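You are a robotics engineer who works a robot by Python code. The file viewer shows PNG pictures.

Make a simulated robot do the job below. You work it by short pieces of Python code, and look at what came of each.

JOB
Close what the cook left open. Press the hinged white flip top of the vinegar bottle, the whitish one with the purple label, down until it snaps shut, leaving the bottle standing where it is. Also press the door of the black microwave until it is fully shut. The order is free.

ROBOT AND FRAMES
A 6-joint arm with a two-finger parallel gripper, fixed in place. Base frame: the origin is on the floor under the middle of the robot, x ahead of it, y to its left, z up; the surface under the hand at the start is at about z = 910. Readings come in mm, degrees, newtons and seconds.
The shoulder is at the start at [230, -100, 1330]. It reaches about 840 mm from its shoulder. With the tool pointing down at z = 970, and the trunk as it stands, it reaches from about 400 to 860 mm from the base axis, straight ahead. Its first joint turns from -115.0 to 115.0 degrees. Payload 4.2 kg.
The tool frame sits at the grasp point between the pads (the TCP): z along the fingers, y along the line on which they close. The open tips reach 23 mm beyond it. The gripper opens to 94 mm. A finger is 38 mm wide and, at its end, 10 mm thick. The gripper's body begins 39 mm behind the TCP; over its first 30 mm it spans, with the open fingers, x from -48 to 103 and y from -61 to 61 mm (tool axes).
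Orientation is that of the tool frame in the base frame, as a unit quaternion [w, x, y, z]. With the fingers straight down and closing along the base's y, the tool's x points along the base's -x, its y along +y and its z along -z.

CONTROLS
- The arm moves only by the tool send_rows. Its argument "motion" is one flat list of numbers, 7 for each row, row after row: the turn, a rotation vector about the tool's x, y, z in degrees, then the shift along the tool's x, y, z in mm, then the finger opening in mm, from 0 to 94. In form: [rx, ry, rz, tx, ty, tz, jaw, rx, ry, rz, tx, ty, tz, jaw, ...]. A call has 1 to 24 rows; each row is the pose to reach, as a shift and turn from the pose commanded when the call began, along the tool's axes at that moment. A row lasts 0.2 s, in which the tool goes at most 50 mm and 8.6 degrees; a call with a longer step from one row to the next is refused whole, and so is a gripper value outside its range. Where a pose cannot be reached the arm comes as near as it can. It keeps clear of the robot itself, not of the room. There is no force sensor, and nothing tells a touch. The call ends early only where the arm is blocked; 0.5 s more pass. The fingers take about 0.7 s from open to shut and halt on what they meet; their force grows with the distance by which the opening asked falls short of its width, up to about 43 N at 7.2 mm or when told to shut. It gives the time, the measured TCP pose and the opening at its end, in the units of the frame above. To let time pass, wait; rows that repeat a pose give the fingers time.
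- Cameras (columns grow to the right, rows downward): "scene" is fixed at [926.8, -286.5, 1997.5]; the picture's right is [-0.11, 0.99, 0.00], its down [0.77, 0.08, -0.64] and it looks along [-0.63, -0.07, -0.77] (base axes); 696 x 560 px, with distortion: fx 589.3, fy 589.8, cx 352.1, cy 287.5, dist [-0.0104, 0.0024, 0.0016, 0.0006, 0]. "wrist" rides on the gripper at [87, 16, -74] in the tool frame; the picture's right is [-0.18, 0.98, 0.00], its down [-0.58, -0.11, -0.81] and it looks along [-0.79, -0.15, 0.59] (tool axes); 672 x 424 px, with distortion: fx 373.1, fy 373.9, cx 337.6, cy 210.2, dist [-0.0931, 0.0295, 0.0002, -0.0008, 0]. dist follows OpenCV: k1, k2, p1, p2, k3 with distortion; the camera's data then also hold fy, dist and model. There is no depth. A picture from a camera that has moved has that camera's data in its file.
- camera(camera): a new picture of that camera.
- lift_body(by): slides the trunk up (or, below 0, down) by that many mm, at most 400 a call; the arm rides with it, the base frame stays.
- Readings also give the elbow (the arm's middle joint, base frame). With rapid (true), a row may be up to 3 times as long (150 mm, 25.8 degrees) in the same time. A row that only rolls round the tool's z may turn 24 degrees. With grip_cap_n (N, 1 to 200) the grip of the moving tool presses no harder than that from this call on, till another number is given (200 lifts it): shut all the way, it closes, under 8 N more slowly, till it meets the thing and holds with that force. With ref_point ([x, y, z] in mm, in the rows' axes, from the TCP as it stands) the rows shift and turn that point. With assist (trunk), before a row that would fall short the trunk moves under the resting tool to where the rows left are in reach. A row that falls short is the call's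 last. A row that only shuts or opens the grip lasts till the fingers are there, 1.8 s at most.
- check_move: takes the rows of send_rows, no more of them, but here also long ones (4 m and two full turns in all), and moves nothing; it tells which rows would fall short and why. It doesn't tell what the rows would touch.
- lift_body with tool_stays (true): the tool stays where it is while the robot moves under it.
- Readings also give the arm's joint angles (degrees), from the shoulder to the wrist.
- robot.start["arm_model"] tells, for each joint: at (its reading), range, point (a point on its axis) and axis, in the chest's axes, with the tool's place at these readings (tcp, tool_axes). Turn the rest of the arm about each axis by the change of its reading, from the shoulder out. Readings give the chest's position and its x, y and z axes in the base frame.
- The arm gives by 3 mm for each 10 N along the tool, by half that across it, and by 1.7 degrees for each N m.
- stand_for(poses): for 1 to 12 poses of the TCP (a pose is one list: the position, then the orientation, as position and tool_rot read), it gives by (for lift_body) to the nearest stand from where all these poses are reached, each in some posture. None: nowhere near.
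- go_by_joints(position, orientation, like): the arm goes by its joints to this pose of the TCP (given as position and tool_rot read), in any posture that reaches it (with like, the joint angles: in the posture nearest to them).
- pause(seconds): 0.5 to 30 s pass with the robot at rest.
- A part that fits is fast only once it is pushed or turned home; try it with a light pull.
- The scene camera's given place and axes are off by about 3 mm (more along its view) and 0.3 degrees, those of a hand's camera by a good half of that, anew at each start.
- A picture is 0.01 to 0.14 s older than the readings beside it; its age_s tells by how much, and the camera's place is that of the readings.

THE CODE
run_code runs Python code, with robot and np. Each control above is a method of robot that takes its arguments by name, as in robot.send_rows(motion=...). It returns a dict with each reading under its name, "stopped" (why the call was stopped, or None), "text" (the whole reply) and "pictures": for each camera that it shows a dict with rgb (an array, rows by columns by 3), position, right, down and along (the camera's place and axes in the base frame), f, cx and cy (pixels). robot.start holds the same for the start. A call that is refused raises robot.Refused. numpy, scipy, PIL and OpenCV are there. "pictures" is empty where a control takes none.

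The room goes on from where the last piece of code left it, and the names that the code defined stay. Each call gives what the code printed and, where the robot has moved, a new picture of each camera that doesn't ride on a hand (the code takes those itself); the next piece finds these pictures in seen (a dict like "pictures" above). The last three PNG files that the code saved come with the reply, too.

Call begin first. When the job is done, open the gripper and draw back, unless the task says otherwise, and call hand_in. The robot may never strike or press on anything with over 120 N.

Request:
begin()

```text
The code runs in /workdir/runs/start0.
t: 0.0
position: [558.4, -227.1, 1575.0]
tool_rot: [0.0, 0.0, 1.0, 0.0]
finger_gap: 93.8
joint angles: [21.1, 2.1, 0.0, 80.8, 0.2, 97.1, -21.3]
elbow: [275.9, -117.1, 1676.7]
trunk travel left (down, up): [-925.0, 65.0]
chest position: [230.4, -0.3, 1329.7]
chest axes: [[1.0, 0.0002, 0.0], [-0.0002, 1.0, 0.0001], [0.0, -0.0001, 1.0]]
at 0 s; pictures: scene
```

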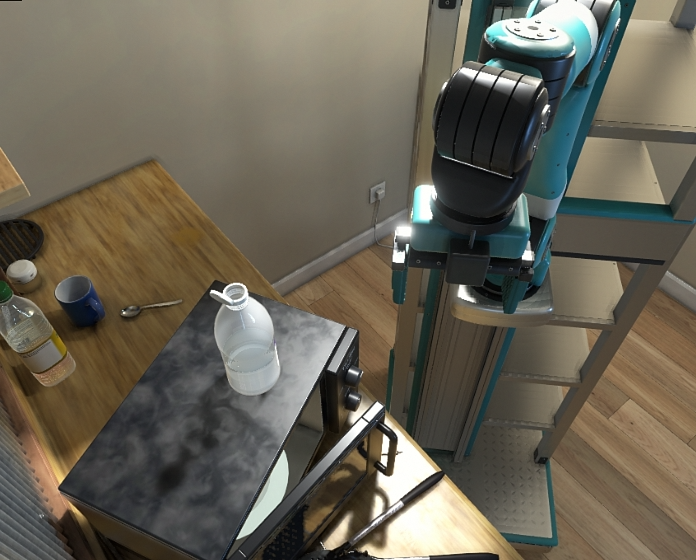

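```python
from PIL import Image
import cv2, json
print({k:v for k,v in robot.start.items() if k not in('pictures',)})
r=robot.camera(camera='wrist')
print(r['text'])
p=r['pictures']['wrist']
print({k:v for k,v in p.items() if k!='rgb'})
Image.fromarray(p['rgb']).save('w0.png')
s=robot.start['pictures']['scene']
print({k:v for k,v in s.items() if k!='rgb'})
Image.fromarray(s['rgb']).resize((1392,1120),Image.LANCZOS).save('s0.png')
```

```text
{'stopped': None, 'text': 't: 0.0\nposition: [558.4, -227.1, 1575.0]\ntool_rot: [0.0, 0.0, 1.0, 0.0]\nfinger_gap: 93.8\njoint angles: [21.1, 2.1, 0.0, 80.8, 0.2, 97.1, -21.3]\nelbow: [275.9, -117.1, 1676.7]\ntrunk travel left (down, up): [-925.0, 65.0]\nchest position: [230.4, -0.3, 1329.7]\nchest axes: [[1.0, 0.0002, 0.0], [-0.0002, 1.0, 0.0001], [0.0, -0.0001, 1.0]]', 't': 0.0, 'position': [558.4, -227.1, 1575.0], 'tool_rot': [0.0, 0.0, 1.0, 0.0], 'finger_gap': 93.8, 'joint angles': [21.1, 2.1, 0.0, 80.8, 0.2, 97.1, -21.3], 'elbow': [275.9, -117.1, 1676.7], 'trunk travel left (down, up)': [-925.0, 65.0], 'chest position': [230.4, -0.3, 1329.7], 'chest axes': [[1.0, 0.0002, 0.0], [-0.0002, 1.0, 0.0001], [0.0, -0.0001, 1.0]], 'arm_model': {'at': [21.09, 2.07, 0.0, 80.84, 0.17, 97.08, -21.27], 'range': [[-112.0, 112.0], [-18.0, 155.0], [0.0, 0.0], [2.0, 147.0], [-84.0, 84.0], [-115.0, 115.0], [-172.0, 172.0]], 'point': [[-0.1, -99.9, -99.9], [-0.1, -99.9, 0.1], [3.5, -101.3, 105.0], [45.7, -117.5, 348.3], [258.3, -199.5, 413.5], [328.7, -226.9, 422.9], [328.7, -226.9, 352.9]], 'axis': [[0.0, -0.0001, -1.0], [0.3598, 0.933, -0.0001], [0.0, 0.0, 0.0], [0.3598, 0.933, -0.0001], [0.1152, -0.0445, -0.9924], [0.3625, 0.932, 0.0003], [0.0002, 0.0002, -1.0]], 'slides': [False, False, False, False, False, False, False], 'tcp': [328.7, -226.9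, 245.9], 'tool_axes': [[-1.0, -0.0002, -0.0002], [-0.0002, 1.0, 0.0002], [0.0002, 0.0002, -1.0]]}}
taken
{'position': array([ 471.1, -211. , 1650.3]), 'right': array([0.1853, 0.9827, 0.0011]), 'down': array([ 0.5812, -0.1105,  0.8062]), 'along': array([ 0.7924, -0.1487, -0.5917]), 'f': 373.1, 'cx': 337.6, 'cy': 210.2, 'fy': 373.9, 'dist': array([-0.0931,  0.0295,  0.0002, -0.0008,  0.    ]), 'model': 'radial', 'age_s': 0.025}
{'position': array([ 926.8, -286.5, 1997.5]), 'right': array([-0.1096,  0.994 ,  0.    ]), 'down': array([ 0.7651,  0.0844, -0.6383]), 'along': array([-0.6345, -0.07  , -0.7698]), 'f': 589.3, 'cx': 352.1, 'cy': 287.5, 'fy': 589.8, 'dist': array([-0.0104,  0.0024,  0.0016,  0.0006,  0.    ]), 'model': 'radial', 'age_s': 0.029}
at 0 s; pictures: w0.png, s0.png
```

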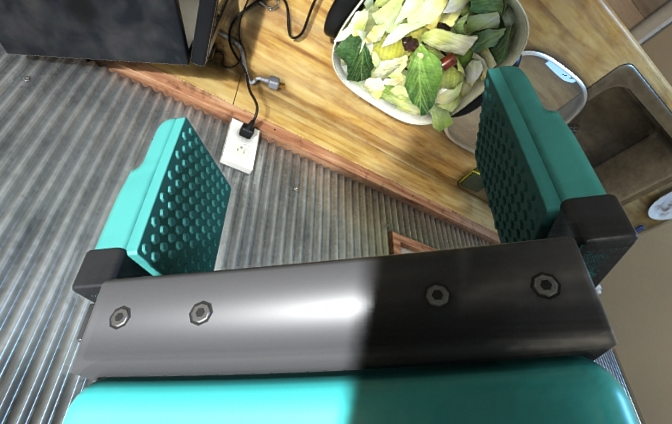

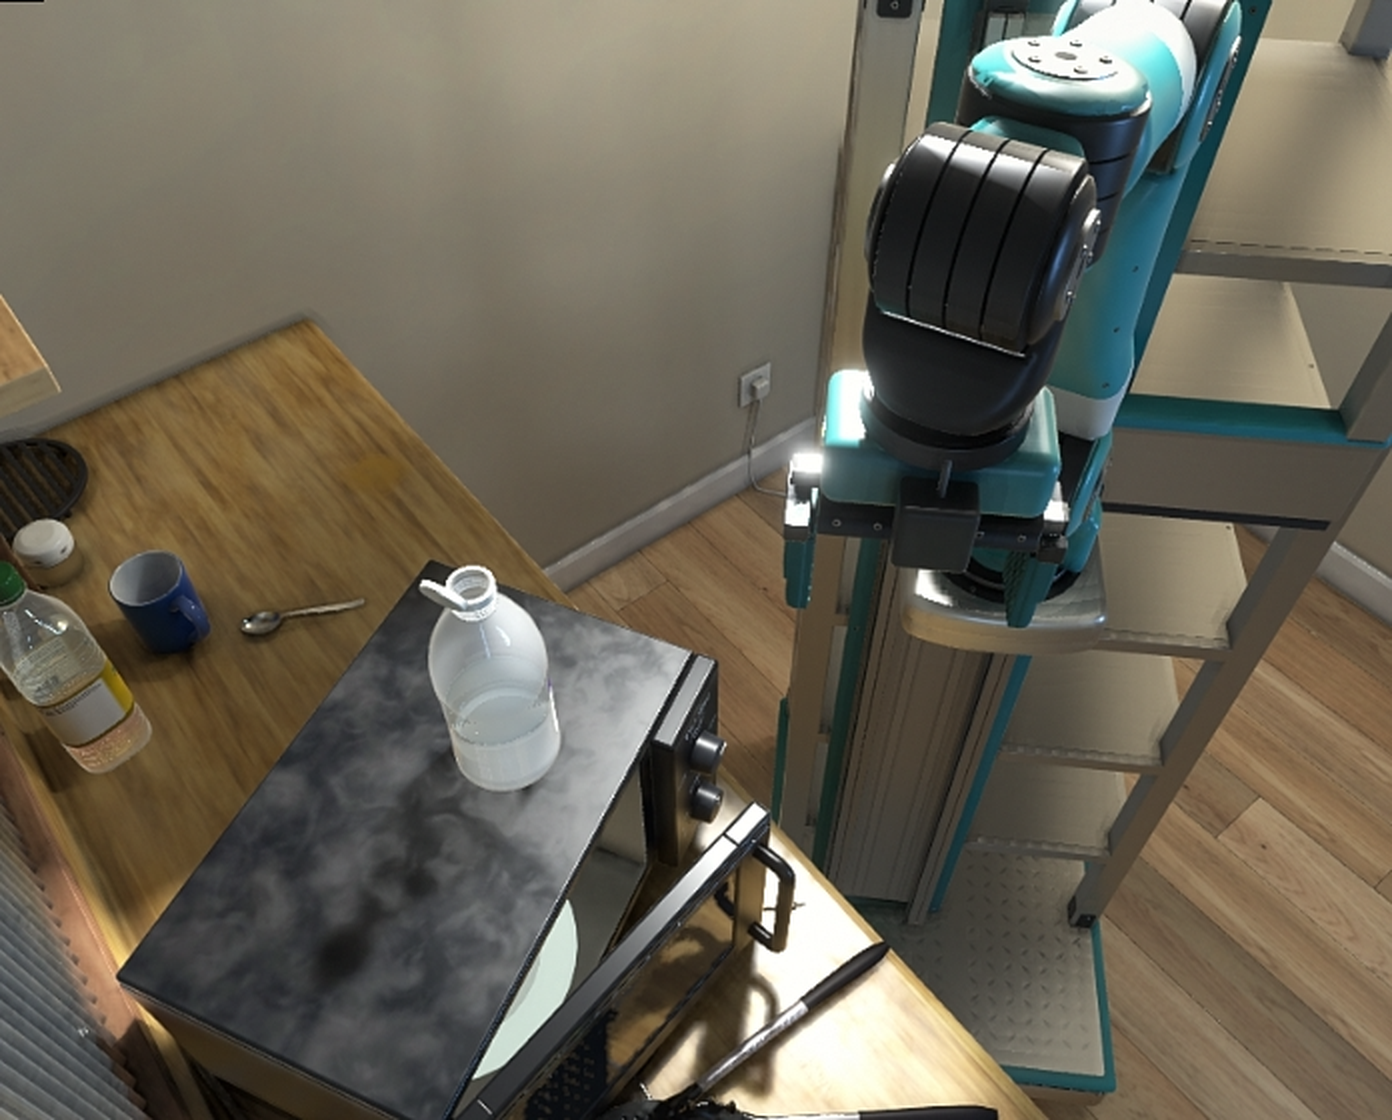

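```python
from scipy.spatial.transform import Rotation as Rot
def K(p): return np.array([[p['f'],0,p['cx']],[0,p['fy'],p['cy']],[0,0,1]])
def ray(p,u,v):
    n=cv2.undistortPoints(np.array([[[u,v]]],float),K(p),np.array(p['dist'],float))[0,0]
    d=n[0]*np.array(p['right'])+n[1]*np.array(p['down'])+np.array(p['along'])
    return np.array(p['position'],float),d/np.linalg.norm(d)
def onz(p,u,v,z):
    o,d=ray(p,u,v); return o+d*(z-o[2])/d[2]
def proj(p,X):
    X=np.atleast_2d(np.array(X,float))-p['position']
    c=np.stack([X@p['right'],X@p['down'],X@p['along']],1)
    return cv2.projectPoints(c,np.zeros(3),np.zeros(3),K(p),np.array(p['dist'],float))[0][:,0]
def tri(obs):
    A=np.zeros((3,3));b=np.zeros(3)
    for p,u,v in obs:
        o,d=ray(p,u,v);M=np.eye(3)-np.outer(d,d);A+=M;b+=M@o
    X=np.linalg.solve(A,b)
    return X,[np.round(proj(p,X)[0]-[u,v],1) for p,u,v in obs]
def crop(p,box,sc,name,grid=True,gam=1.0):
    im=p['rgb']
    if gam!=1: im=(255*(im/255.)**gam).astype(np.uint8)
    x0,y0,x1,y1=box
    c=cv2.resize(im[y0:y1,x0:x1],None,fx=sc,fy=sc,interpolation=cv2.INTER_CUBIC).copy()
    if grid:
        st=10 if (x1-x0)<=160 else (20 if (x1-x0)<=320 else 50)
        for x in range((x0//st+1)*st,x1,st):
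            X=int((x-x0+.5)*sc); cv2.line(c,(X,0),(X,8),(255,255,0),1); cv2.putText(c,str(x),(X-12,20),0,.4,(255,255,0),1)
        for y in range((y0//st+1)*st,y1,st):
            Y=int((y-y0+.5)*sc); cv2.line(c,(0,Y),(8,Y),(255,255,0),1); cv2.putText(c,str(y),(10,Y+4),0,.4,(255,255,0),1)
    Image.fromarray(c).save(name)
S0=s;W0=p
np.set_printoptions(precision=1,suppress=True)
for z in (1150,1170,1190):
    print(z,[onz(S0,*uv,z) for uv in [(59,488),(216,281),(358,330),(253,378),(378,401),(228,556)]])
print([onz(S0,*uv,910) for uv in [(154,158),(272,286),(520,555),(335,435),(442,473),(0,365),(70,505)]])
crop(S0,(190,260,310,410),7,'a.png')
crop(S0,(200,300,520,560),4,'b.png',gam=.7)
```

```text
1150 [array([ 652.6, -747.9, 1150. ]), array([ 240.5, -620.7, 1150. ]), array([ 323.7, -342.6, 1150. ]), array([ 439.7, -505.6, 1150. ]), array([ 459.5, -296.1, 1150. ]), array([ 716.7, -479.3, 1150. ])]
1170 [array([ 659.1, -737. , 1170. ]), array([ 256.7, -612.8, 1170. ]), array([ 338. , -341.2, 1170. ]), array([ 451.2, -500.4, 1170. ]), array([ 470.5, -295.9, 1170. ]), array([ 721.6, -474.8, 1170. ])]
1190 [array([ 665.5, -726.1, 1190. ]), array([ 272.9, -604.9, 1190. ]), array([ 352.2, -339.9, 1190. ]), array([ 462.7, -495.2, 1190. ]), array([ 481.5, -295.7, 1190. ]), array([ 726.6, -470.2, 1190. ])]
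[array([ -397.7, -1019. ,   910. ]), array([  46.8, -577.3,  910. ]), array([599.6, -28.2, 910. ]), array([ 411.8, -377.5,  910. ]), array([ 466.5, -165.4,  910. ]), array([  330.2, -1121.4,   910. ]), array([ 603. , -844.9,  910. ])]
at 0 s; pictures: a.png, b.png
```

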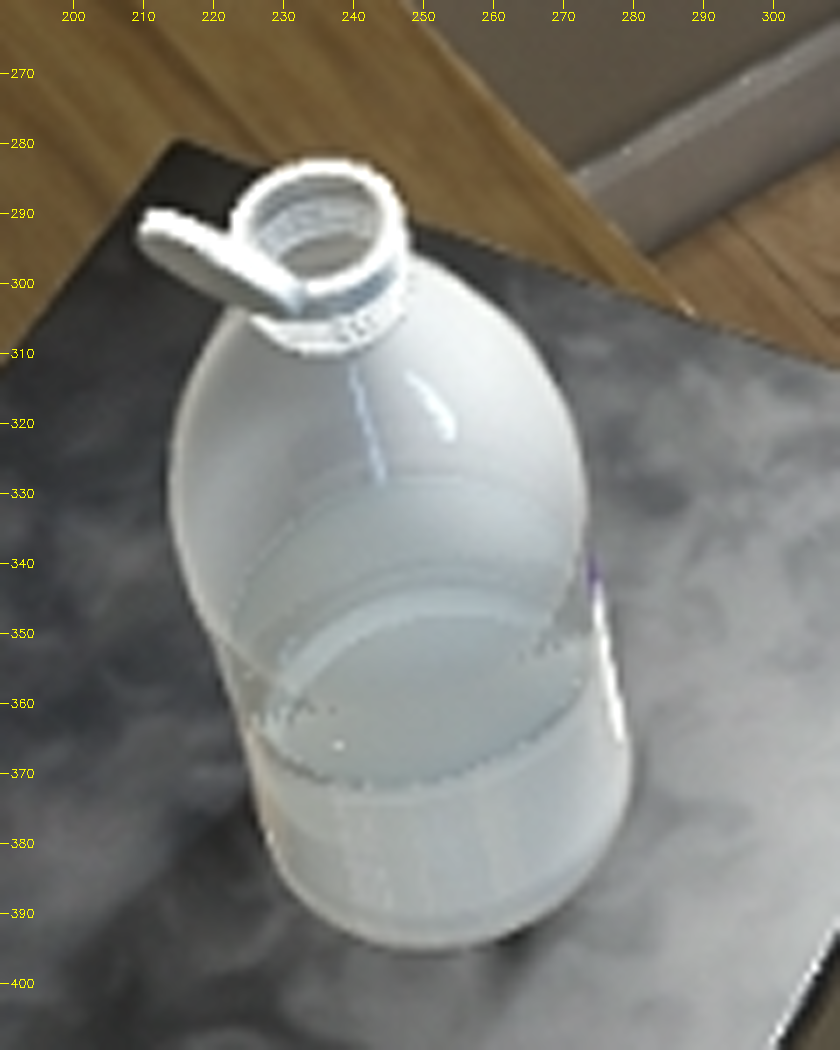

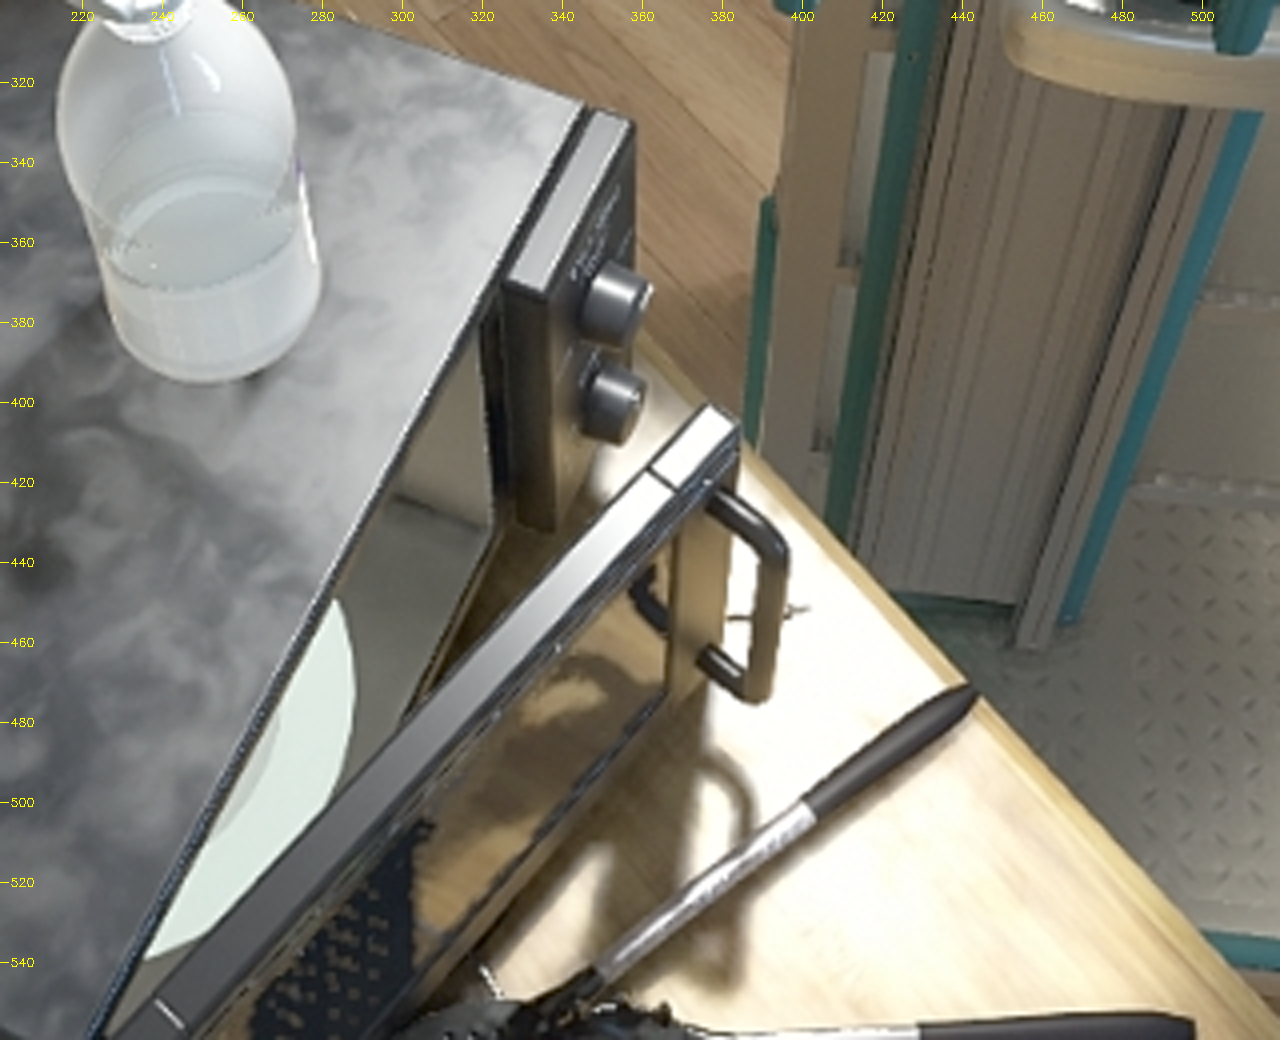

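```python
def zfor(p,u,v,xy):
    o,d=ray(p,u,v); t=((np.array(xy)-o[:2])@d[:2])/(d[:2]@d[:2]); return o+t*d
b=onz(S0,337,432,920); print(b,zfor(S0,335,372,b[:2]))
for z in (1130,1150,1170):
    b=onz(S0,252,374,z); print(b,zfor(S0,235,292,b[:2]))
def q2R(q): return Rot.from_quat([q[1],q[2],q[3],q[0]]).as_matrix()
def R2q(R):
    q=Rot.from_matrix(R).as_quat(); return [q[3],q[0],q[1],q[2]]
RD=np.diag([-1.,1,-1])
def Rz(a): return Rot.from_euler('z',a,degrees=True).as_matrix()
def Rax(ax,a): return Rot.from_rotvec(np.radians(a)*np.array(ax,float)/np.linalg.norm(ax)).as_matrix()
cur={'p':np.array(robot.start['position']),'R':q2R(robot.start['tool_rot']),'j':94}
def mkrows(poses,p0=None,R0=None):
    p0=cur['p'] if p0 is None else p0; R0=cur['R'] if R0 is None else R0
    out=[]
    for P,R,j in poses:
        out+=list(np.degrees(Rot.from_matrix(R0.T@R).as_rotvec()))+list(R0.T@(np.array(P)-p0))+[j]
    return [float(x) for x in out]
def interp(P,R=None,j=None,step=30,astep=6):
    R=cur['R'] if R is None else R; j=cur['j'] if j is None else j
    P=np.array(P,float); rv=Rot.from_matrix(cur['R'].T@R).as_rotvec()
    n=int(max(1,np.ceil(np.linalg.norm(P-cur['p'])/step),np.ceil(np.degrees(np.linalg.norm(rv))/astep)))
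    return [(cur['p']+(P-cur['p'])*i/n,cur['R']@Rot.from_rotvec(rv*i/n).as_matrix(),j) for i in range(1,n+1)]
def show(r):
    e=np.array(r['position'])-cur['p']; a=np.degrees(Rot.from_matrix(q2R(r['tool_rot'])@cur['R'].T).as_rotvec())
    print('t',r['t'],'pos',r['position'],'err',e,'aerr',a,'gap',r['finger_gap'],'J',r['joint angles'],'elb',r['elbow'],'chest z',r['chest position'][2],'stop',r['stopped'])
def run(poses,**kw):
    global last
    for i in range(0,len(poses),24):
        ch=poses[i:i+24]
        r=robot.send_rows(motion=mkrows(ch),**kw); last=r
        cur['p'],cur['R'],cur['j']=np.array(ch[-1][0],float),ch[-1][1],ch[-1][2]
        show(r)
        if r['stopped']:
            print(r['text']); cur['p']=np.array(r['position']);cur['R']=q2R(r['tool_rot']); return r
    return r
def move(P,R=None,j=None,step=30,astep=6,**kw): return run(interp(P,R,j,step,astep),**kw)
def chk(P,R=None):
    R=cur['R'] if R is None else R
    print(robot.check_move(motion=mkrows([(P,R,cur['j'])]))['text'])
def wr(name=None):
    p=robot.camera(camera='wrist')['pictures']['wrist']
    if name: Image.fromarray(p['rgb']).resize((1344,848),Image.LANCZOS).save(name)
    return p
def sc(): return robot.camera(camera='scene')['pictures']['scene']
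chk([500,-280,1550],Rz(-90)@RD)
```

```text
[ 409.8 -373.6  920. ] [ 409.6 -372.5 1143.9]
[ 420.7 -514.1 1130. ] [ 418.9 -510.  1349.2]
[ 432.4 -508.9 1150. ] [ 430.6 -504.8 1364.2]
[ 444.  -503.6 1170. ] [ 442.3 -499.7 1379.1]
every row is in reach
at 0 s; pictures: scene
```

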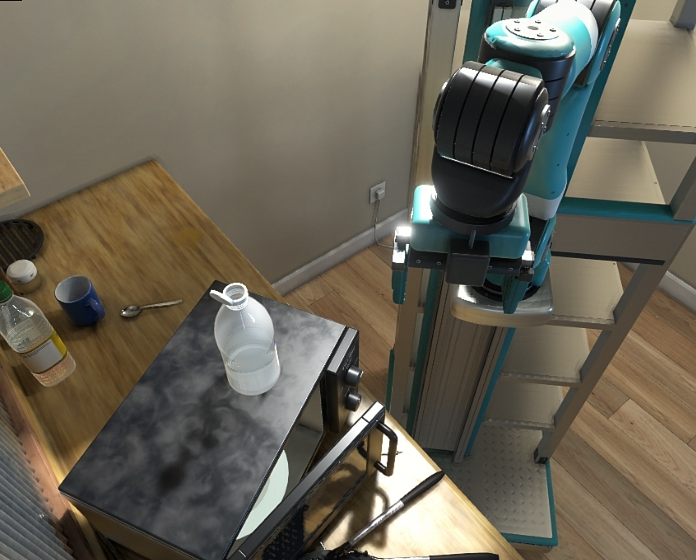

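```python
move([500,-300,1550],Rz(-90)@RD)
W1=wr('w1.png')
```

```text
t 3.5 pos [500.2, -300.3, 1550.1] err [ 0.2 -0.3  0.1] aerr [ 0.2 -0.1  0.2] gap 93.8 J [35.1, -1.2, 0.0, 89.4, 7.3, 92.0, 47.5] elb [254.5, -120.1, 1681.0] chest z 1329.7 stop None
at 4 s; pictures: scene, w1.png
```

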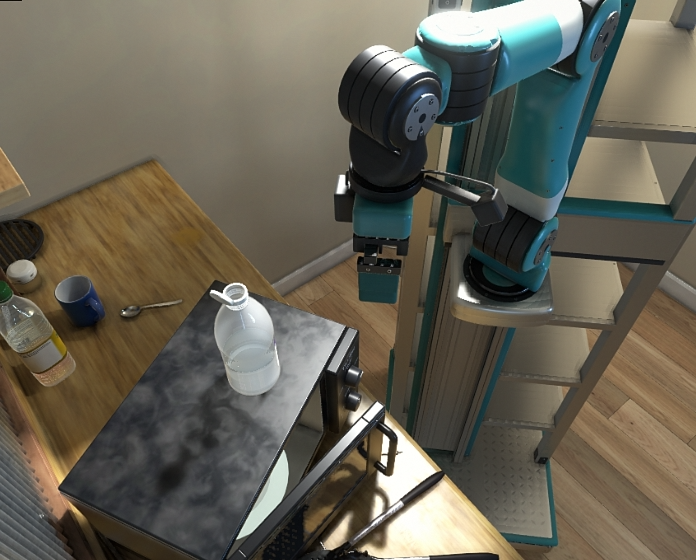

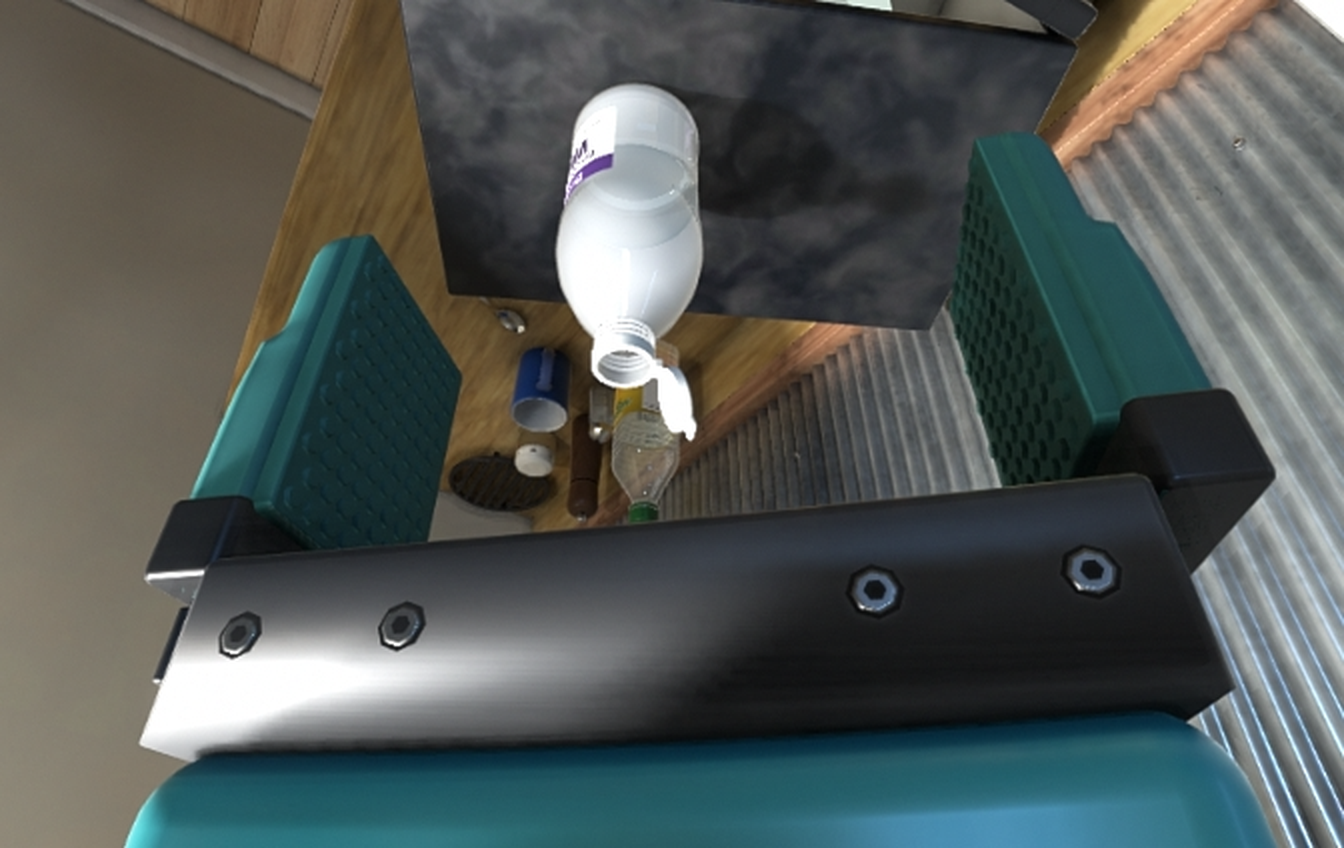

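```python
crop(W1,(280,145,370,235),10,'a.png',gam=2.0)
crop(S0,(200,270,260,320),15,'b.png',gam=1.5)
print(tri([(W1,311,181),(S0,235,292.5)]))
print(tri([(W1,345.5,219),(S0,211,291)]))
```

```text
(array([ 432.6, -504. , 1364. ]), [array([-0.6,  0.9]), array([0.2, 0.7])])
(array([ 466.3, -521.2, 1405.7]), [array([-0.7,  0.9]), array([0.3, 0.8])])
at 4 s; pictures: a.png, b.png
```

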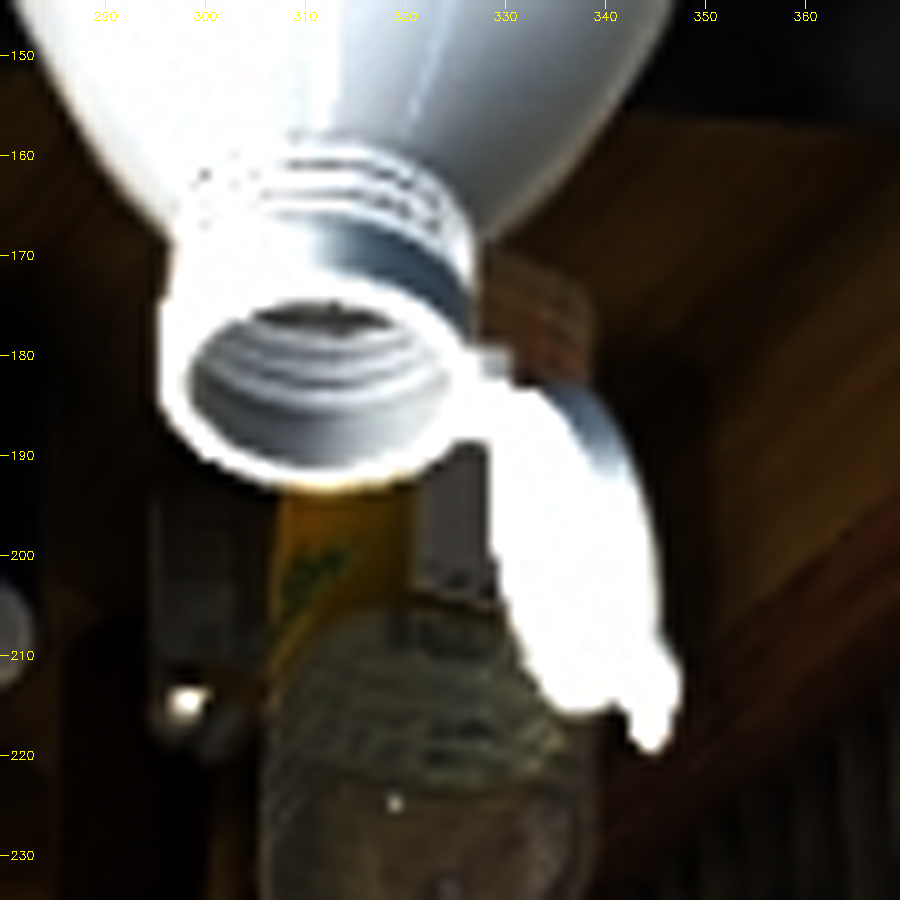

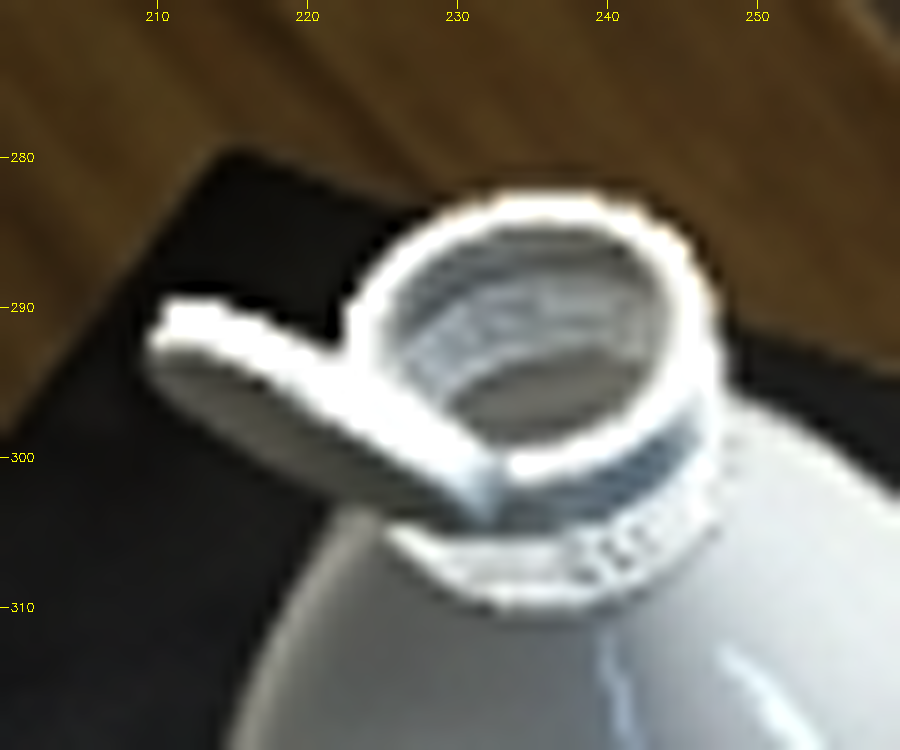

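```python
C=np.array([432.6,-504,1364.])
def viewpose(yaw,hd,up):
    R=Rz(yaw)@RD
    dirv=Rz(yaw-10.6)@np.array([1,0,0.])
    cam=C-hd*dirv+np.array([0,0,up])
    return cam-R@np.array([87,16,-74.]),R
P,R=viewpose(-110,175,160);print(P)
move(P,R)
W2=wr()
crop(W2,(270,100,430,240),7,'a.png',gam=2.0)
P,R=viewpose(-50,160,190);print(P)
move(P,R)
W3=wr()
crop(W3,(270,70,430,210),7,'b.png',gam=2.0)
```

```text
[ 476.9 -429.7 1450. ]
t 5.2 pos [479.6, -430.8, 1447.6] err [ 2.7 -1.1 -2.4] aerr [0.2 0.3 0. ] gap 93.8 J [53.1, 11.4, 0.0, 92.6, -0.1, 76.2, 57.1] elb [294.3, -183.4, 1668.9] chest z 1329.8 stop None
[ 397.7 -441.5 1480. ]
t 7.7 pos [398.6, -443.8, 1479.6] err [ 0.9 -2.3 -0.4] aerr [0.2 0.1 0.1] gap 93.8 J [63.8, 5.5, 0.0, 94.4, 0.2, 80.3, -14.1] elb [260.4, -163.8, 1676.3] chest z 1329.7 stop None
at 8 s; pictures: scene, a.png, b.png
```

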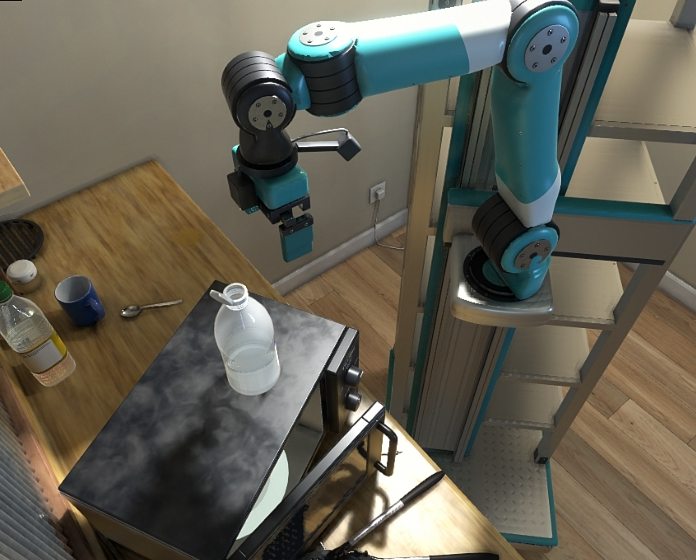

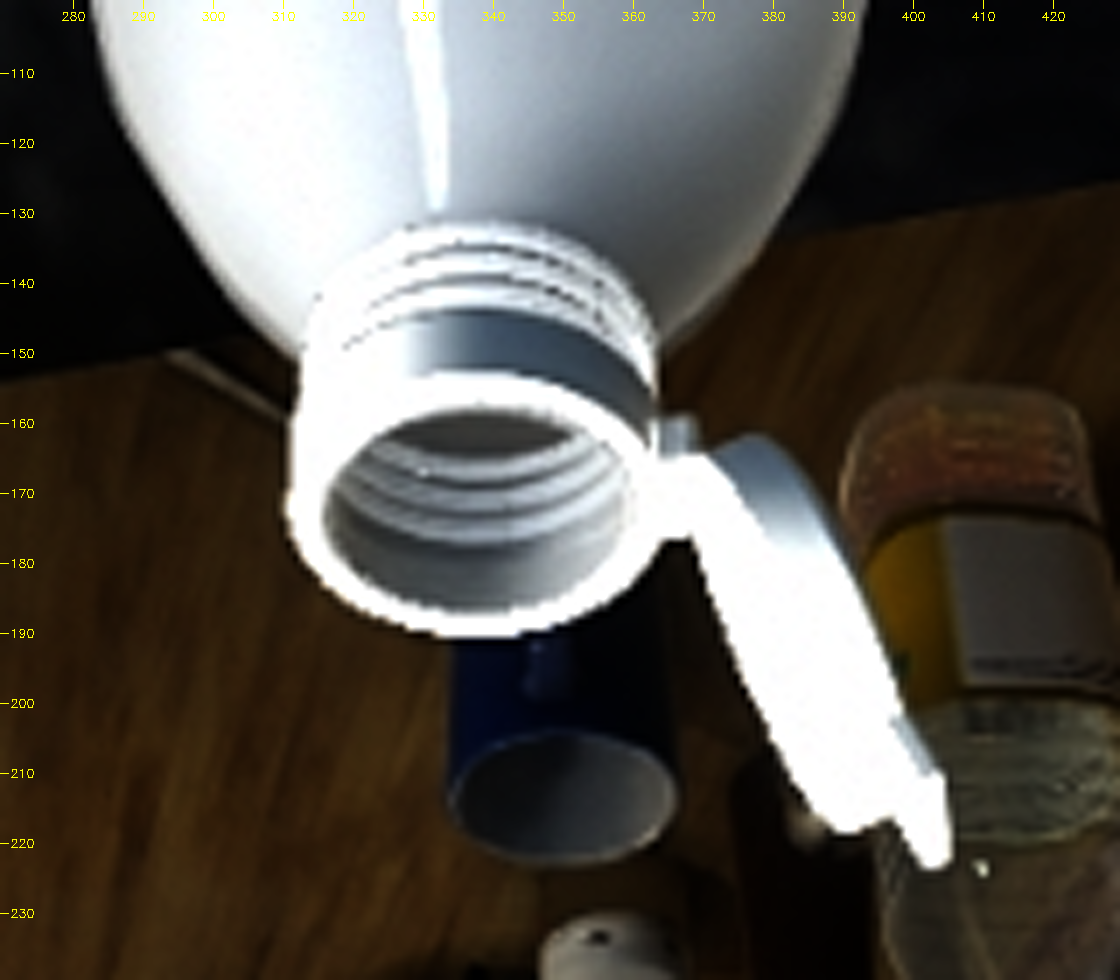

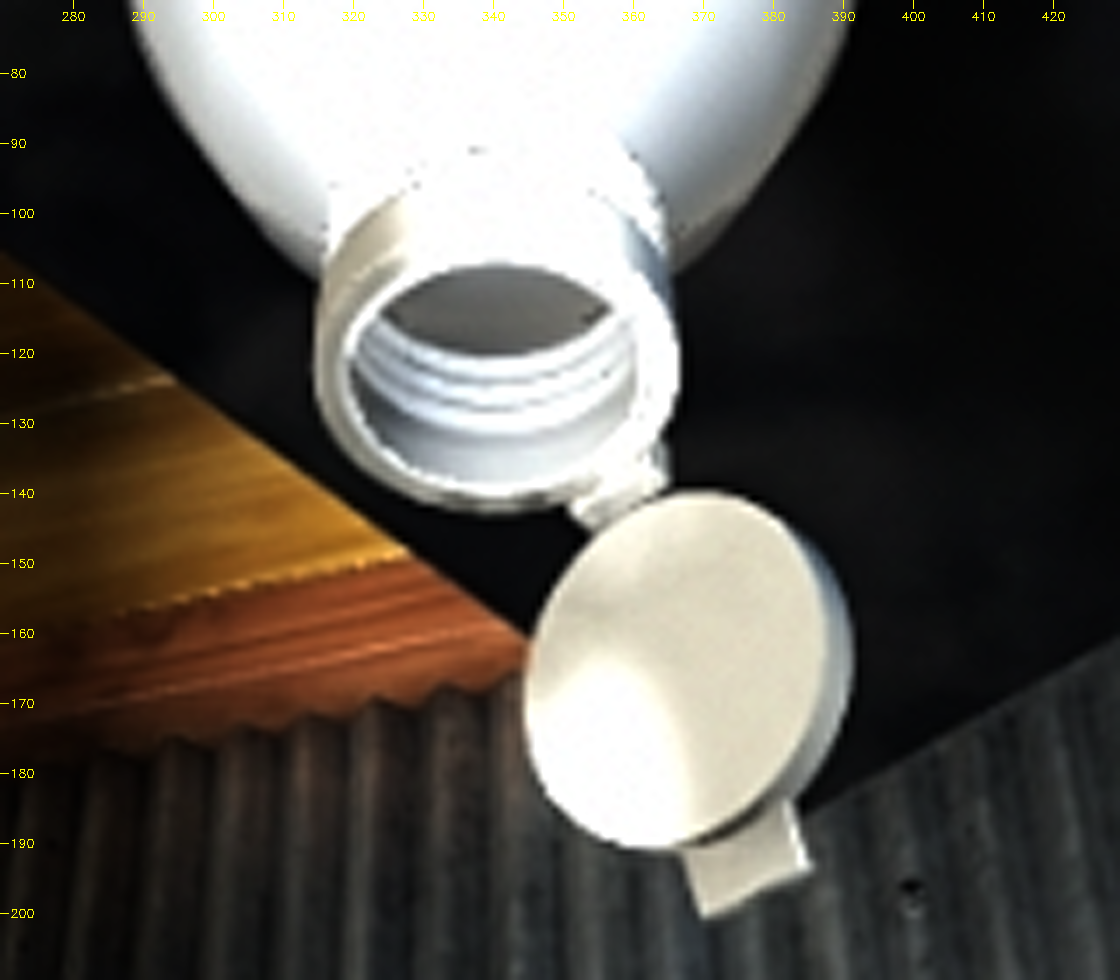

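```python
print('mouth',tri([(W2,337.7,171.7),(W3,340.3,123),(W1,311.3,182.5)]))
print('mouth+S',tri([(W2,337.7,171.7),(W3,340.3,123),(W1,311.3,182.5),(S0,235,292)]))
print('tab far',tri([(W2,402,223),(W3,370,200.3),(W1,344.5,219)]))
print('tab near',tri([(W2,402.5,211),(W3,385.3,193.5)]))
print('hinge far',tri([(W2,366,176),(W3,353,143.5)]))
print('hinge near',tri([(W2,366,165),(W3,364,137)]))
print('lid inner centre',tri([(W2,380,192),(W3,366,165)]))
for w,a,b in ((W2,(310.7,172),(364.5,172)),(W3,(314.5,122),(366.5,122))):
    print(np.linalg.norm(onz(w,*a,1364)-onz(w,*b,1364)))
```

```text
mouth (array([ 434.2, -504.4, 1366.1]), [array([-0.1,  0.1]), array([ 0. , -1.8]), array([0.6, 0.9])])
mouth+S (array([ 434. , -503.7, 1367.1]), [array([-1. ,  0.6]), array([ 0.4, -1.7]), array([0.3, 1.2]), array([-0.1,  0.6])])
tab far (array([ 466.2, -521.4, 1405.8]), [array([ 0.1, -0.1]), array([ 0.2, -1.7]), array([0.3, 1.1])])
tab near (array([ 470.9, -511.2, 1406.3]), [array([0.4, 0.8]), array([ 0.1, -0.7])])
hinge far (array([ 449.5, -513.6, 1369.9]), [array([0.3, 0.6]), array([ 0.1, -0.6])])
hinge near (array([ 453.4, -506. , 1368.6]), [array([0.3, 0.5]), array([ 0.1, -0.5])])
lid inner centre (array([ 458.2, -512.6, 1386.8]), [array([0.2, 0.3]), array([ 0.1, -0.3])])
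34.13961664035907
34.22802218243912
at 8 s; pictures: none, as the robot has not moved
```

```python
C=np.array([434.2,-504.2,1366.5]); d=Rz(-19)@np.array([1.,0,0]); hx=Rz(71)@np.array([1.,0,0])
RB=Rz(-109)@RD
def bp(r,ztip,h=0): 
    P=C+d*r+hx*h; P[2]=ztip+23; return P
def rel(r):
    P=np.array(r['position'])-C; print('   r %.1f h %.1f ztip %.1f'%(P@d,P@hx,r['position'][2]-23))
move(cur['p'],j=0)
move(bp(62,1457),RB)
rel(move(bp(62,1425),RB,step=15))
W4=wr('w.png');S4=sc()
crop(S4,(150,220,310,350),7,'a.png')
```

```text
t 8.7 pos [398.7, -444.2, 1479.6] err [ 1.  -2.7 -0.4] aerr [0.2 0.2 0.1] gap 0.0 J [63.8, 5.6, 0.0, 94.3, 0.2, 80.3, -14.2] elb [260.4, -163.8, 1676.3] chest z 1329.7 stop None
t 11.2 pos [494.7, -524.7, 1480.6] err [ 1.9 -0.3  0.6] aerr [0.2 0.1 0.2] gap 0.0 J [57.7, 26.8, 0.0, 64.1, 3.3, 89.2, 47.8] elb [332.8, -260.4, 1627.3] chest z 1329.7 stop None
t 12.1 pos [494.8, -525.0, 1447.6] err [ 2.  -0.6 -0.4] aerr [0.  0.2 0.3] gap 0.0 J [58.1, 26.4, 0.0, 70.7, 0.2, 83.0, 50.4] elb [328.2, -258.8, 1627.2] chest z 1329.7 stop None
   r 64.1 h 0.1 ztip 1424.6
at 12 s; pictures: scene, w.png, a.png
```

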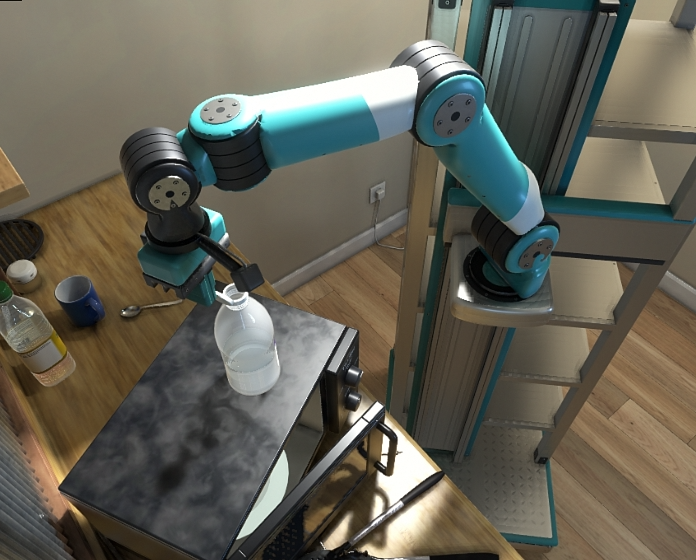

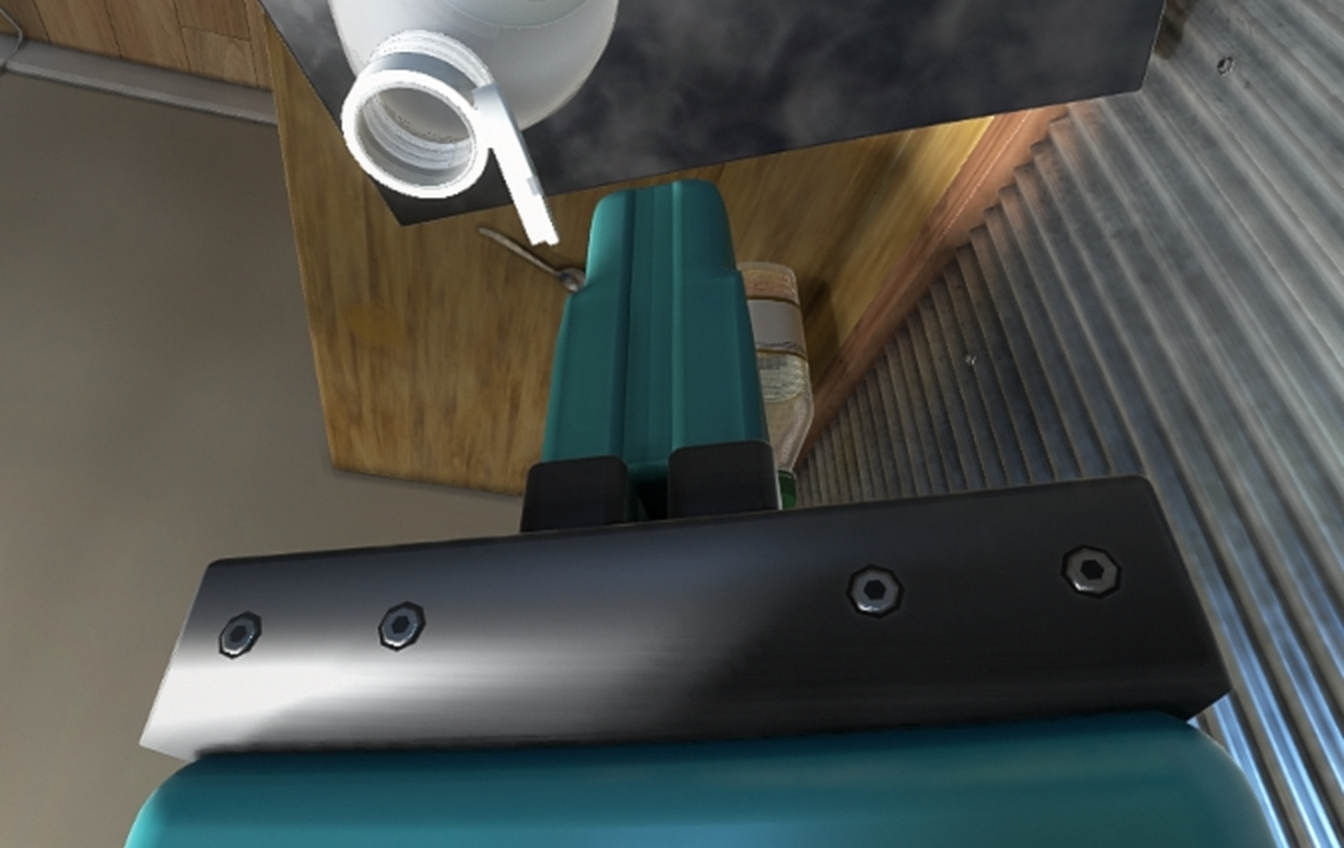

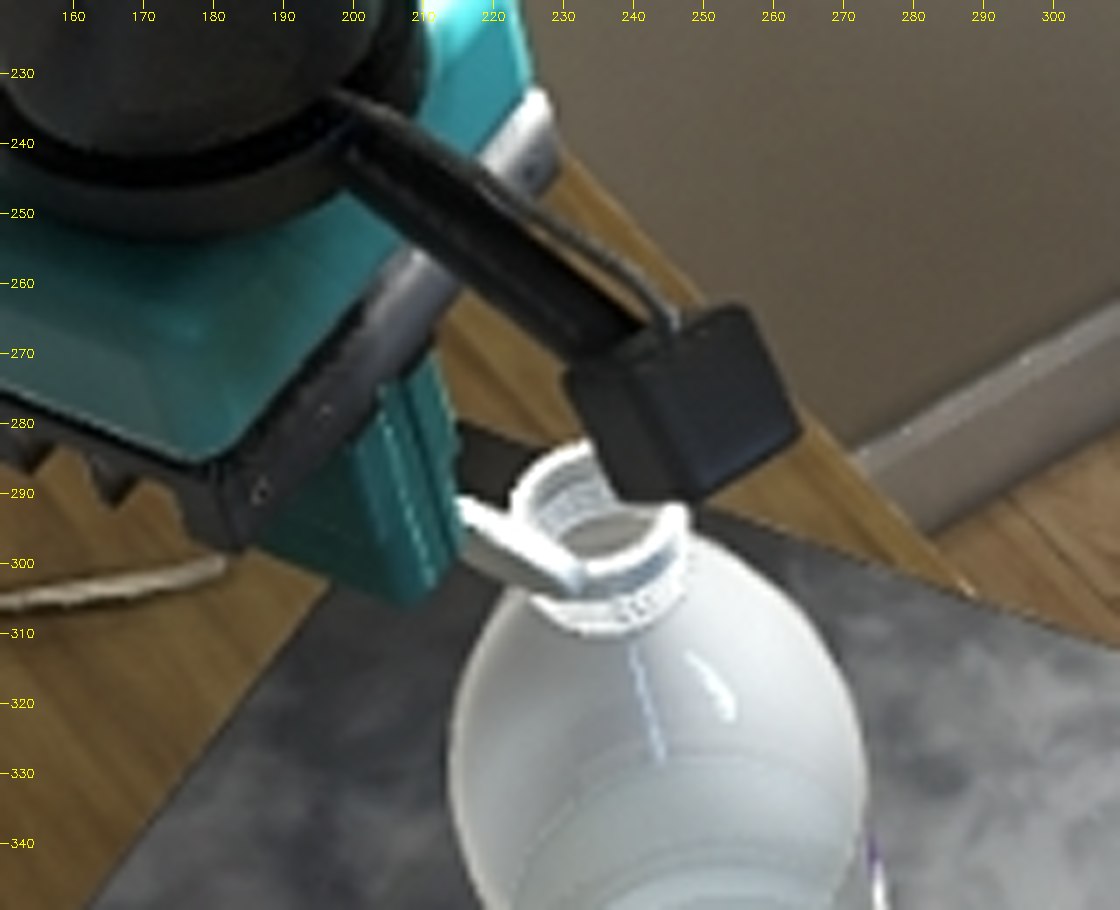

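```python
print('mouth',tri([(W2,337.7,171.7),(W3,340.3,123),(W1,311.3,182.5),(W4,207.7,66.5)]))
print('tab far',tri([(W2,402,223),(W3,370,200.3),(W1,344.5,219),(W4,273,122)]))
rel(move(bp(56,1396),step=10))
W5=wr(); 
rel(move(bp(36,1396),step=3))
W6=wr()
rel(move(bp(24,1396),step=3))
W7=wr()
def strip(ws,box,sc_,name,gam=1.5):
    ims=[]
    for w in ws:
        crop(w,box,sc_,'/tmp/t.png',gam=gam); ims.append(np.array(Image.open('/tmp/t.png')))
    Image.fromarray(np.hstack(ims)).save(name)
strip([W5,W6,W7],(150,0,400,200),2,'a.png')
```

```text
mouth (array([ 434.2, -504.6, 1365.9]), [array([ 0.1, -0.1]), array([-0. , -1.8]), array([0.7, 0.9]), array([-0.4,  0.4])])
tab far (array([ 466. , -521.5, 1406. ]), [array([-0.1,  0.3]), array([-0. , -1.5]), array([0.2, 1.3]), array([ 0.4, -1.6])])
t 13.1 pos [487.2, -522.9, 1420.1] err [ 0.1 -0.5  1.1] aerr [0.  0.2 0.3] gap 0.0 J [58.6, 25.7, 0.0, 77.1, 0.1, 77.3, 50.0] elb [327.9, -259.5, 1633.9] chest z 1329.7 stop None
   r 56.2 h -0.4 ztip 1397.1
t 14.8 pos [468.3, -517.2, 1419.6] err [ 0.1 -1.3  0.6] aerr [0.  0.  0.3] gap 0.0 J [60.2, 23.0, 0.0, 81.3, 0.0, 75.7, 48.5] elb [315.0, -251.2, 1636.8] chest z 1329.7 stop None
   r 36.5 h -1.2 ztip 1396.6
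t 16.2 pos [456.9, -512.2, 1419.3] err [ 0.  -0.2  0.3] aerr [0.  0.2 0.3] gap 0.0 J [61.1, 21.3, 0.0, 83.9, 0.1, 74.8, 47.5] elb [304.9, -242.9, 1642.1] chest z 1329.7 stop None
   r 24.1 h -0.2 ztip 1396.3
at 16 s; pictures: scene, t.png, a.png
```

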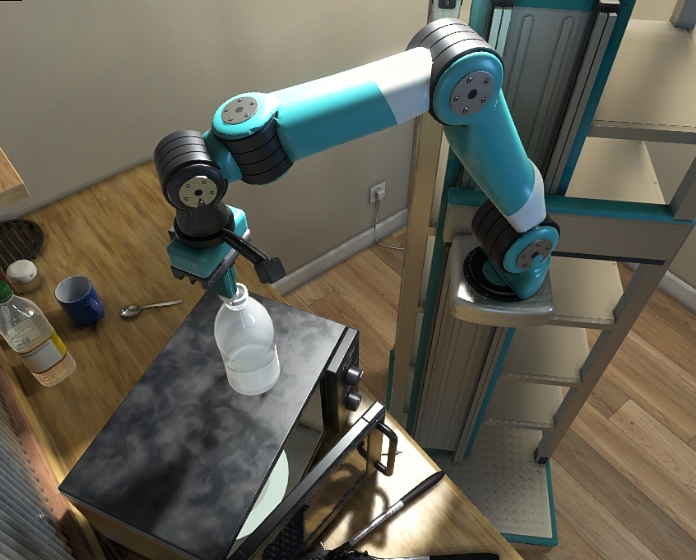

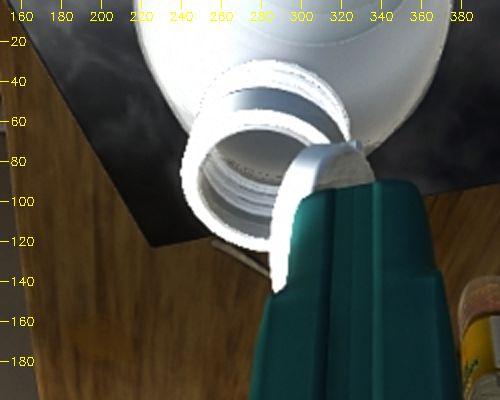

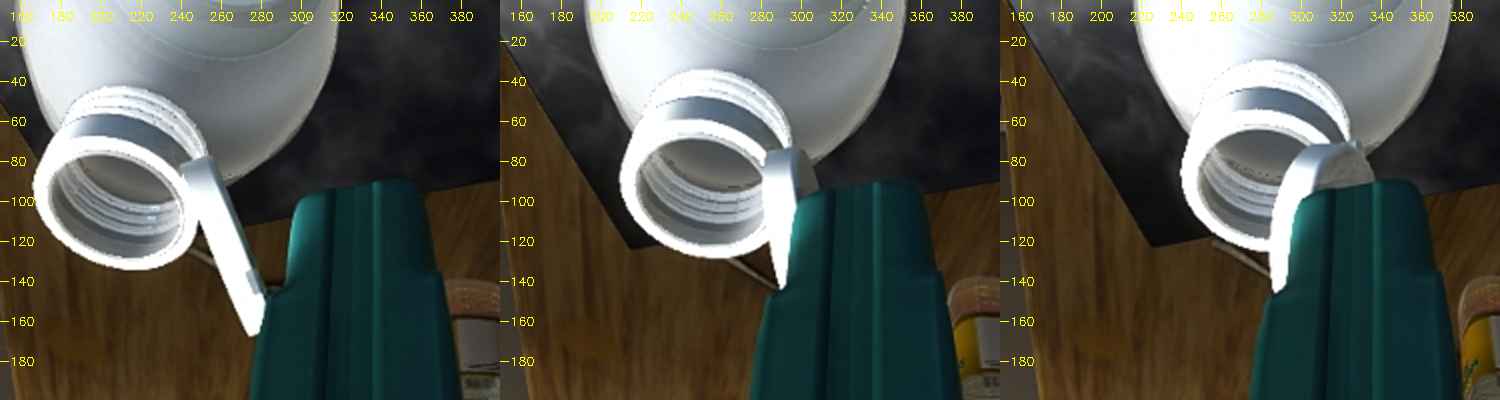

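```python
def arcp(phi,rho=28.5): return bp(18.2-rho*np.cos(np.radians(phi))+10,1368+rho*np.sin(np.radians(phi)))
rel(run([(arcp(a),RB,0) for a in np.arange(77,51,-5)]))
W8=wr()
rel(run([(arcp(a),RB,0) for a in np.arange(47,26,-5)]))
W9=wr(); S9=sc()
for w in (W7,W8,W9): print(proj(w,C))
strip([W8,W9],(230,0,400,170),4,'a.png')
crop(S9,(170,250,310,410),6,'b.png')
```

```text
t 17.6 pos [445.1, -507.1, 1415.3] err [0.8 0.6 1.8] aerr [0.  0.  0.3] gap 0.0 J [62.2, 20.0, 0.0, 86.8, 0.0, 73.3, 46.5] elb [301.3, -235.7, 1646.4] chest z 1329.7 stop None
   r 11.3 h 0.8 ztip 1392.3
t 19.0 pos [436.1, -505.9, 1406.2] err [-0.8 -0.8  2.3] aerr [0.  0.2 0.3] gap 0.0 J [62.9, 19.4, 0.0, 89.6, 0.1, 71.2, 45.7] elb [299.2, -237.0, 1647.8] chest z 1329.7 stop None
   r 2.3 h -1.0 ztip 1383.2
[[281.9  93.3]]
[[309.7  91.4]]
[[331.1 106.5]]
at 19 s; pictures: scene, t.png, a.png, b.png
```

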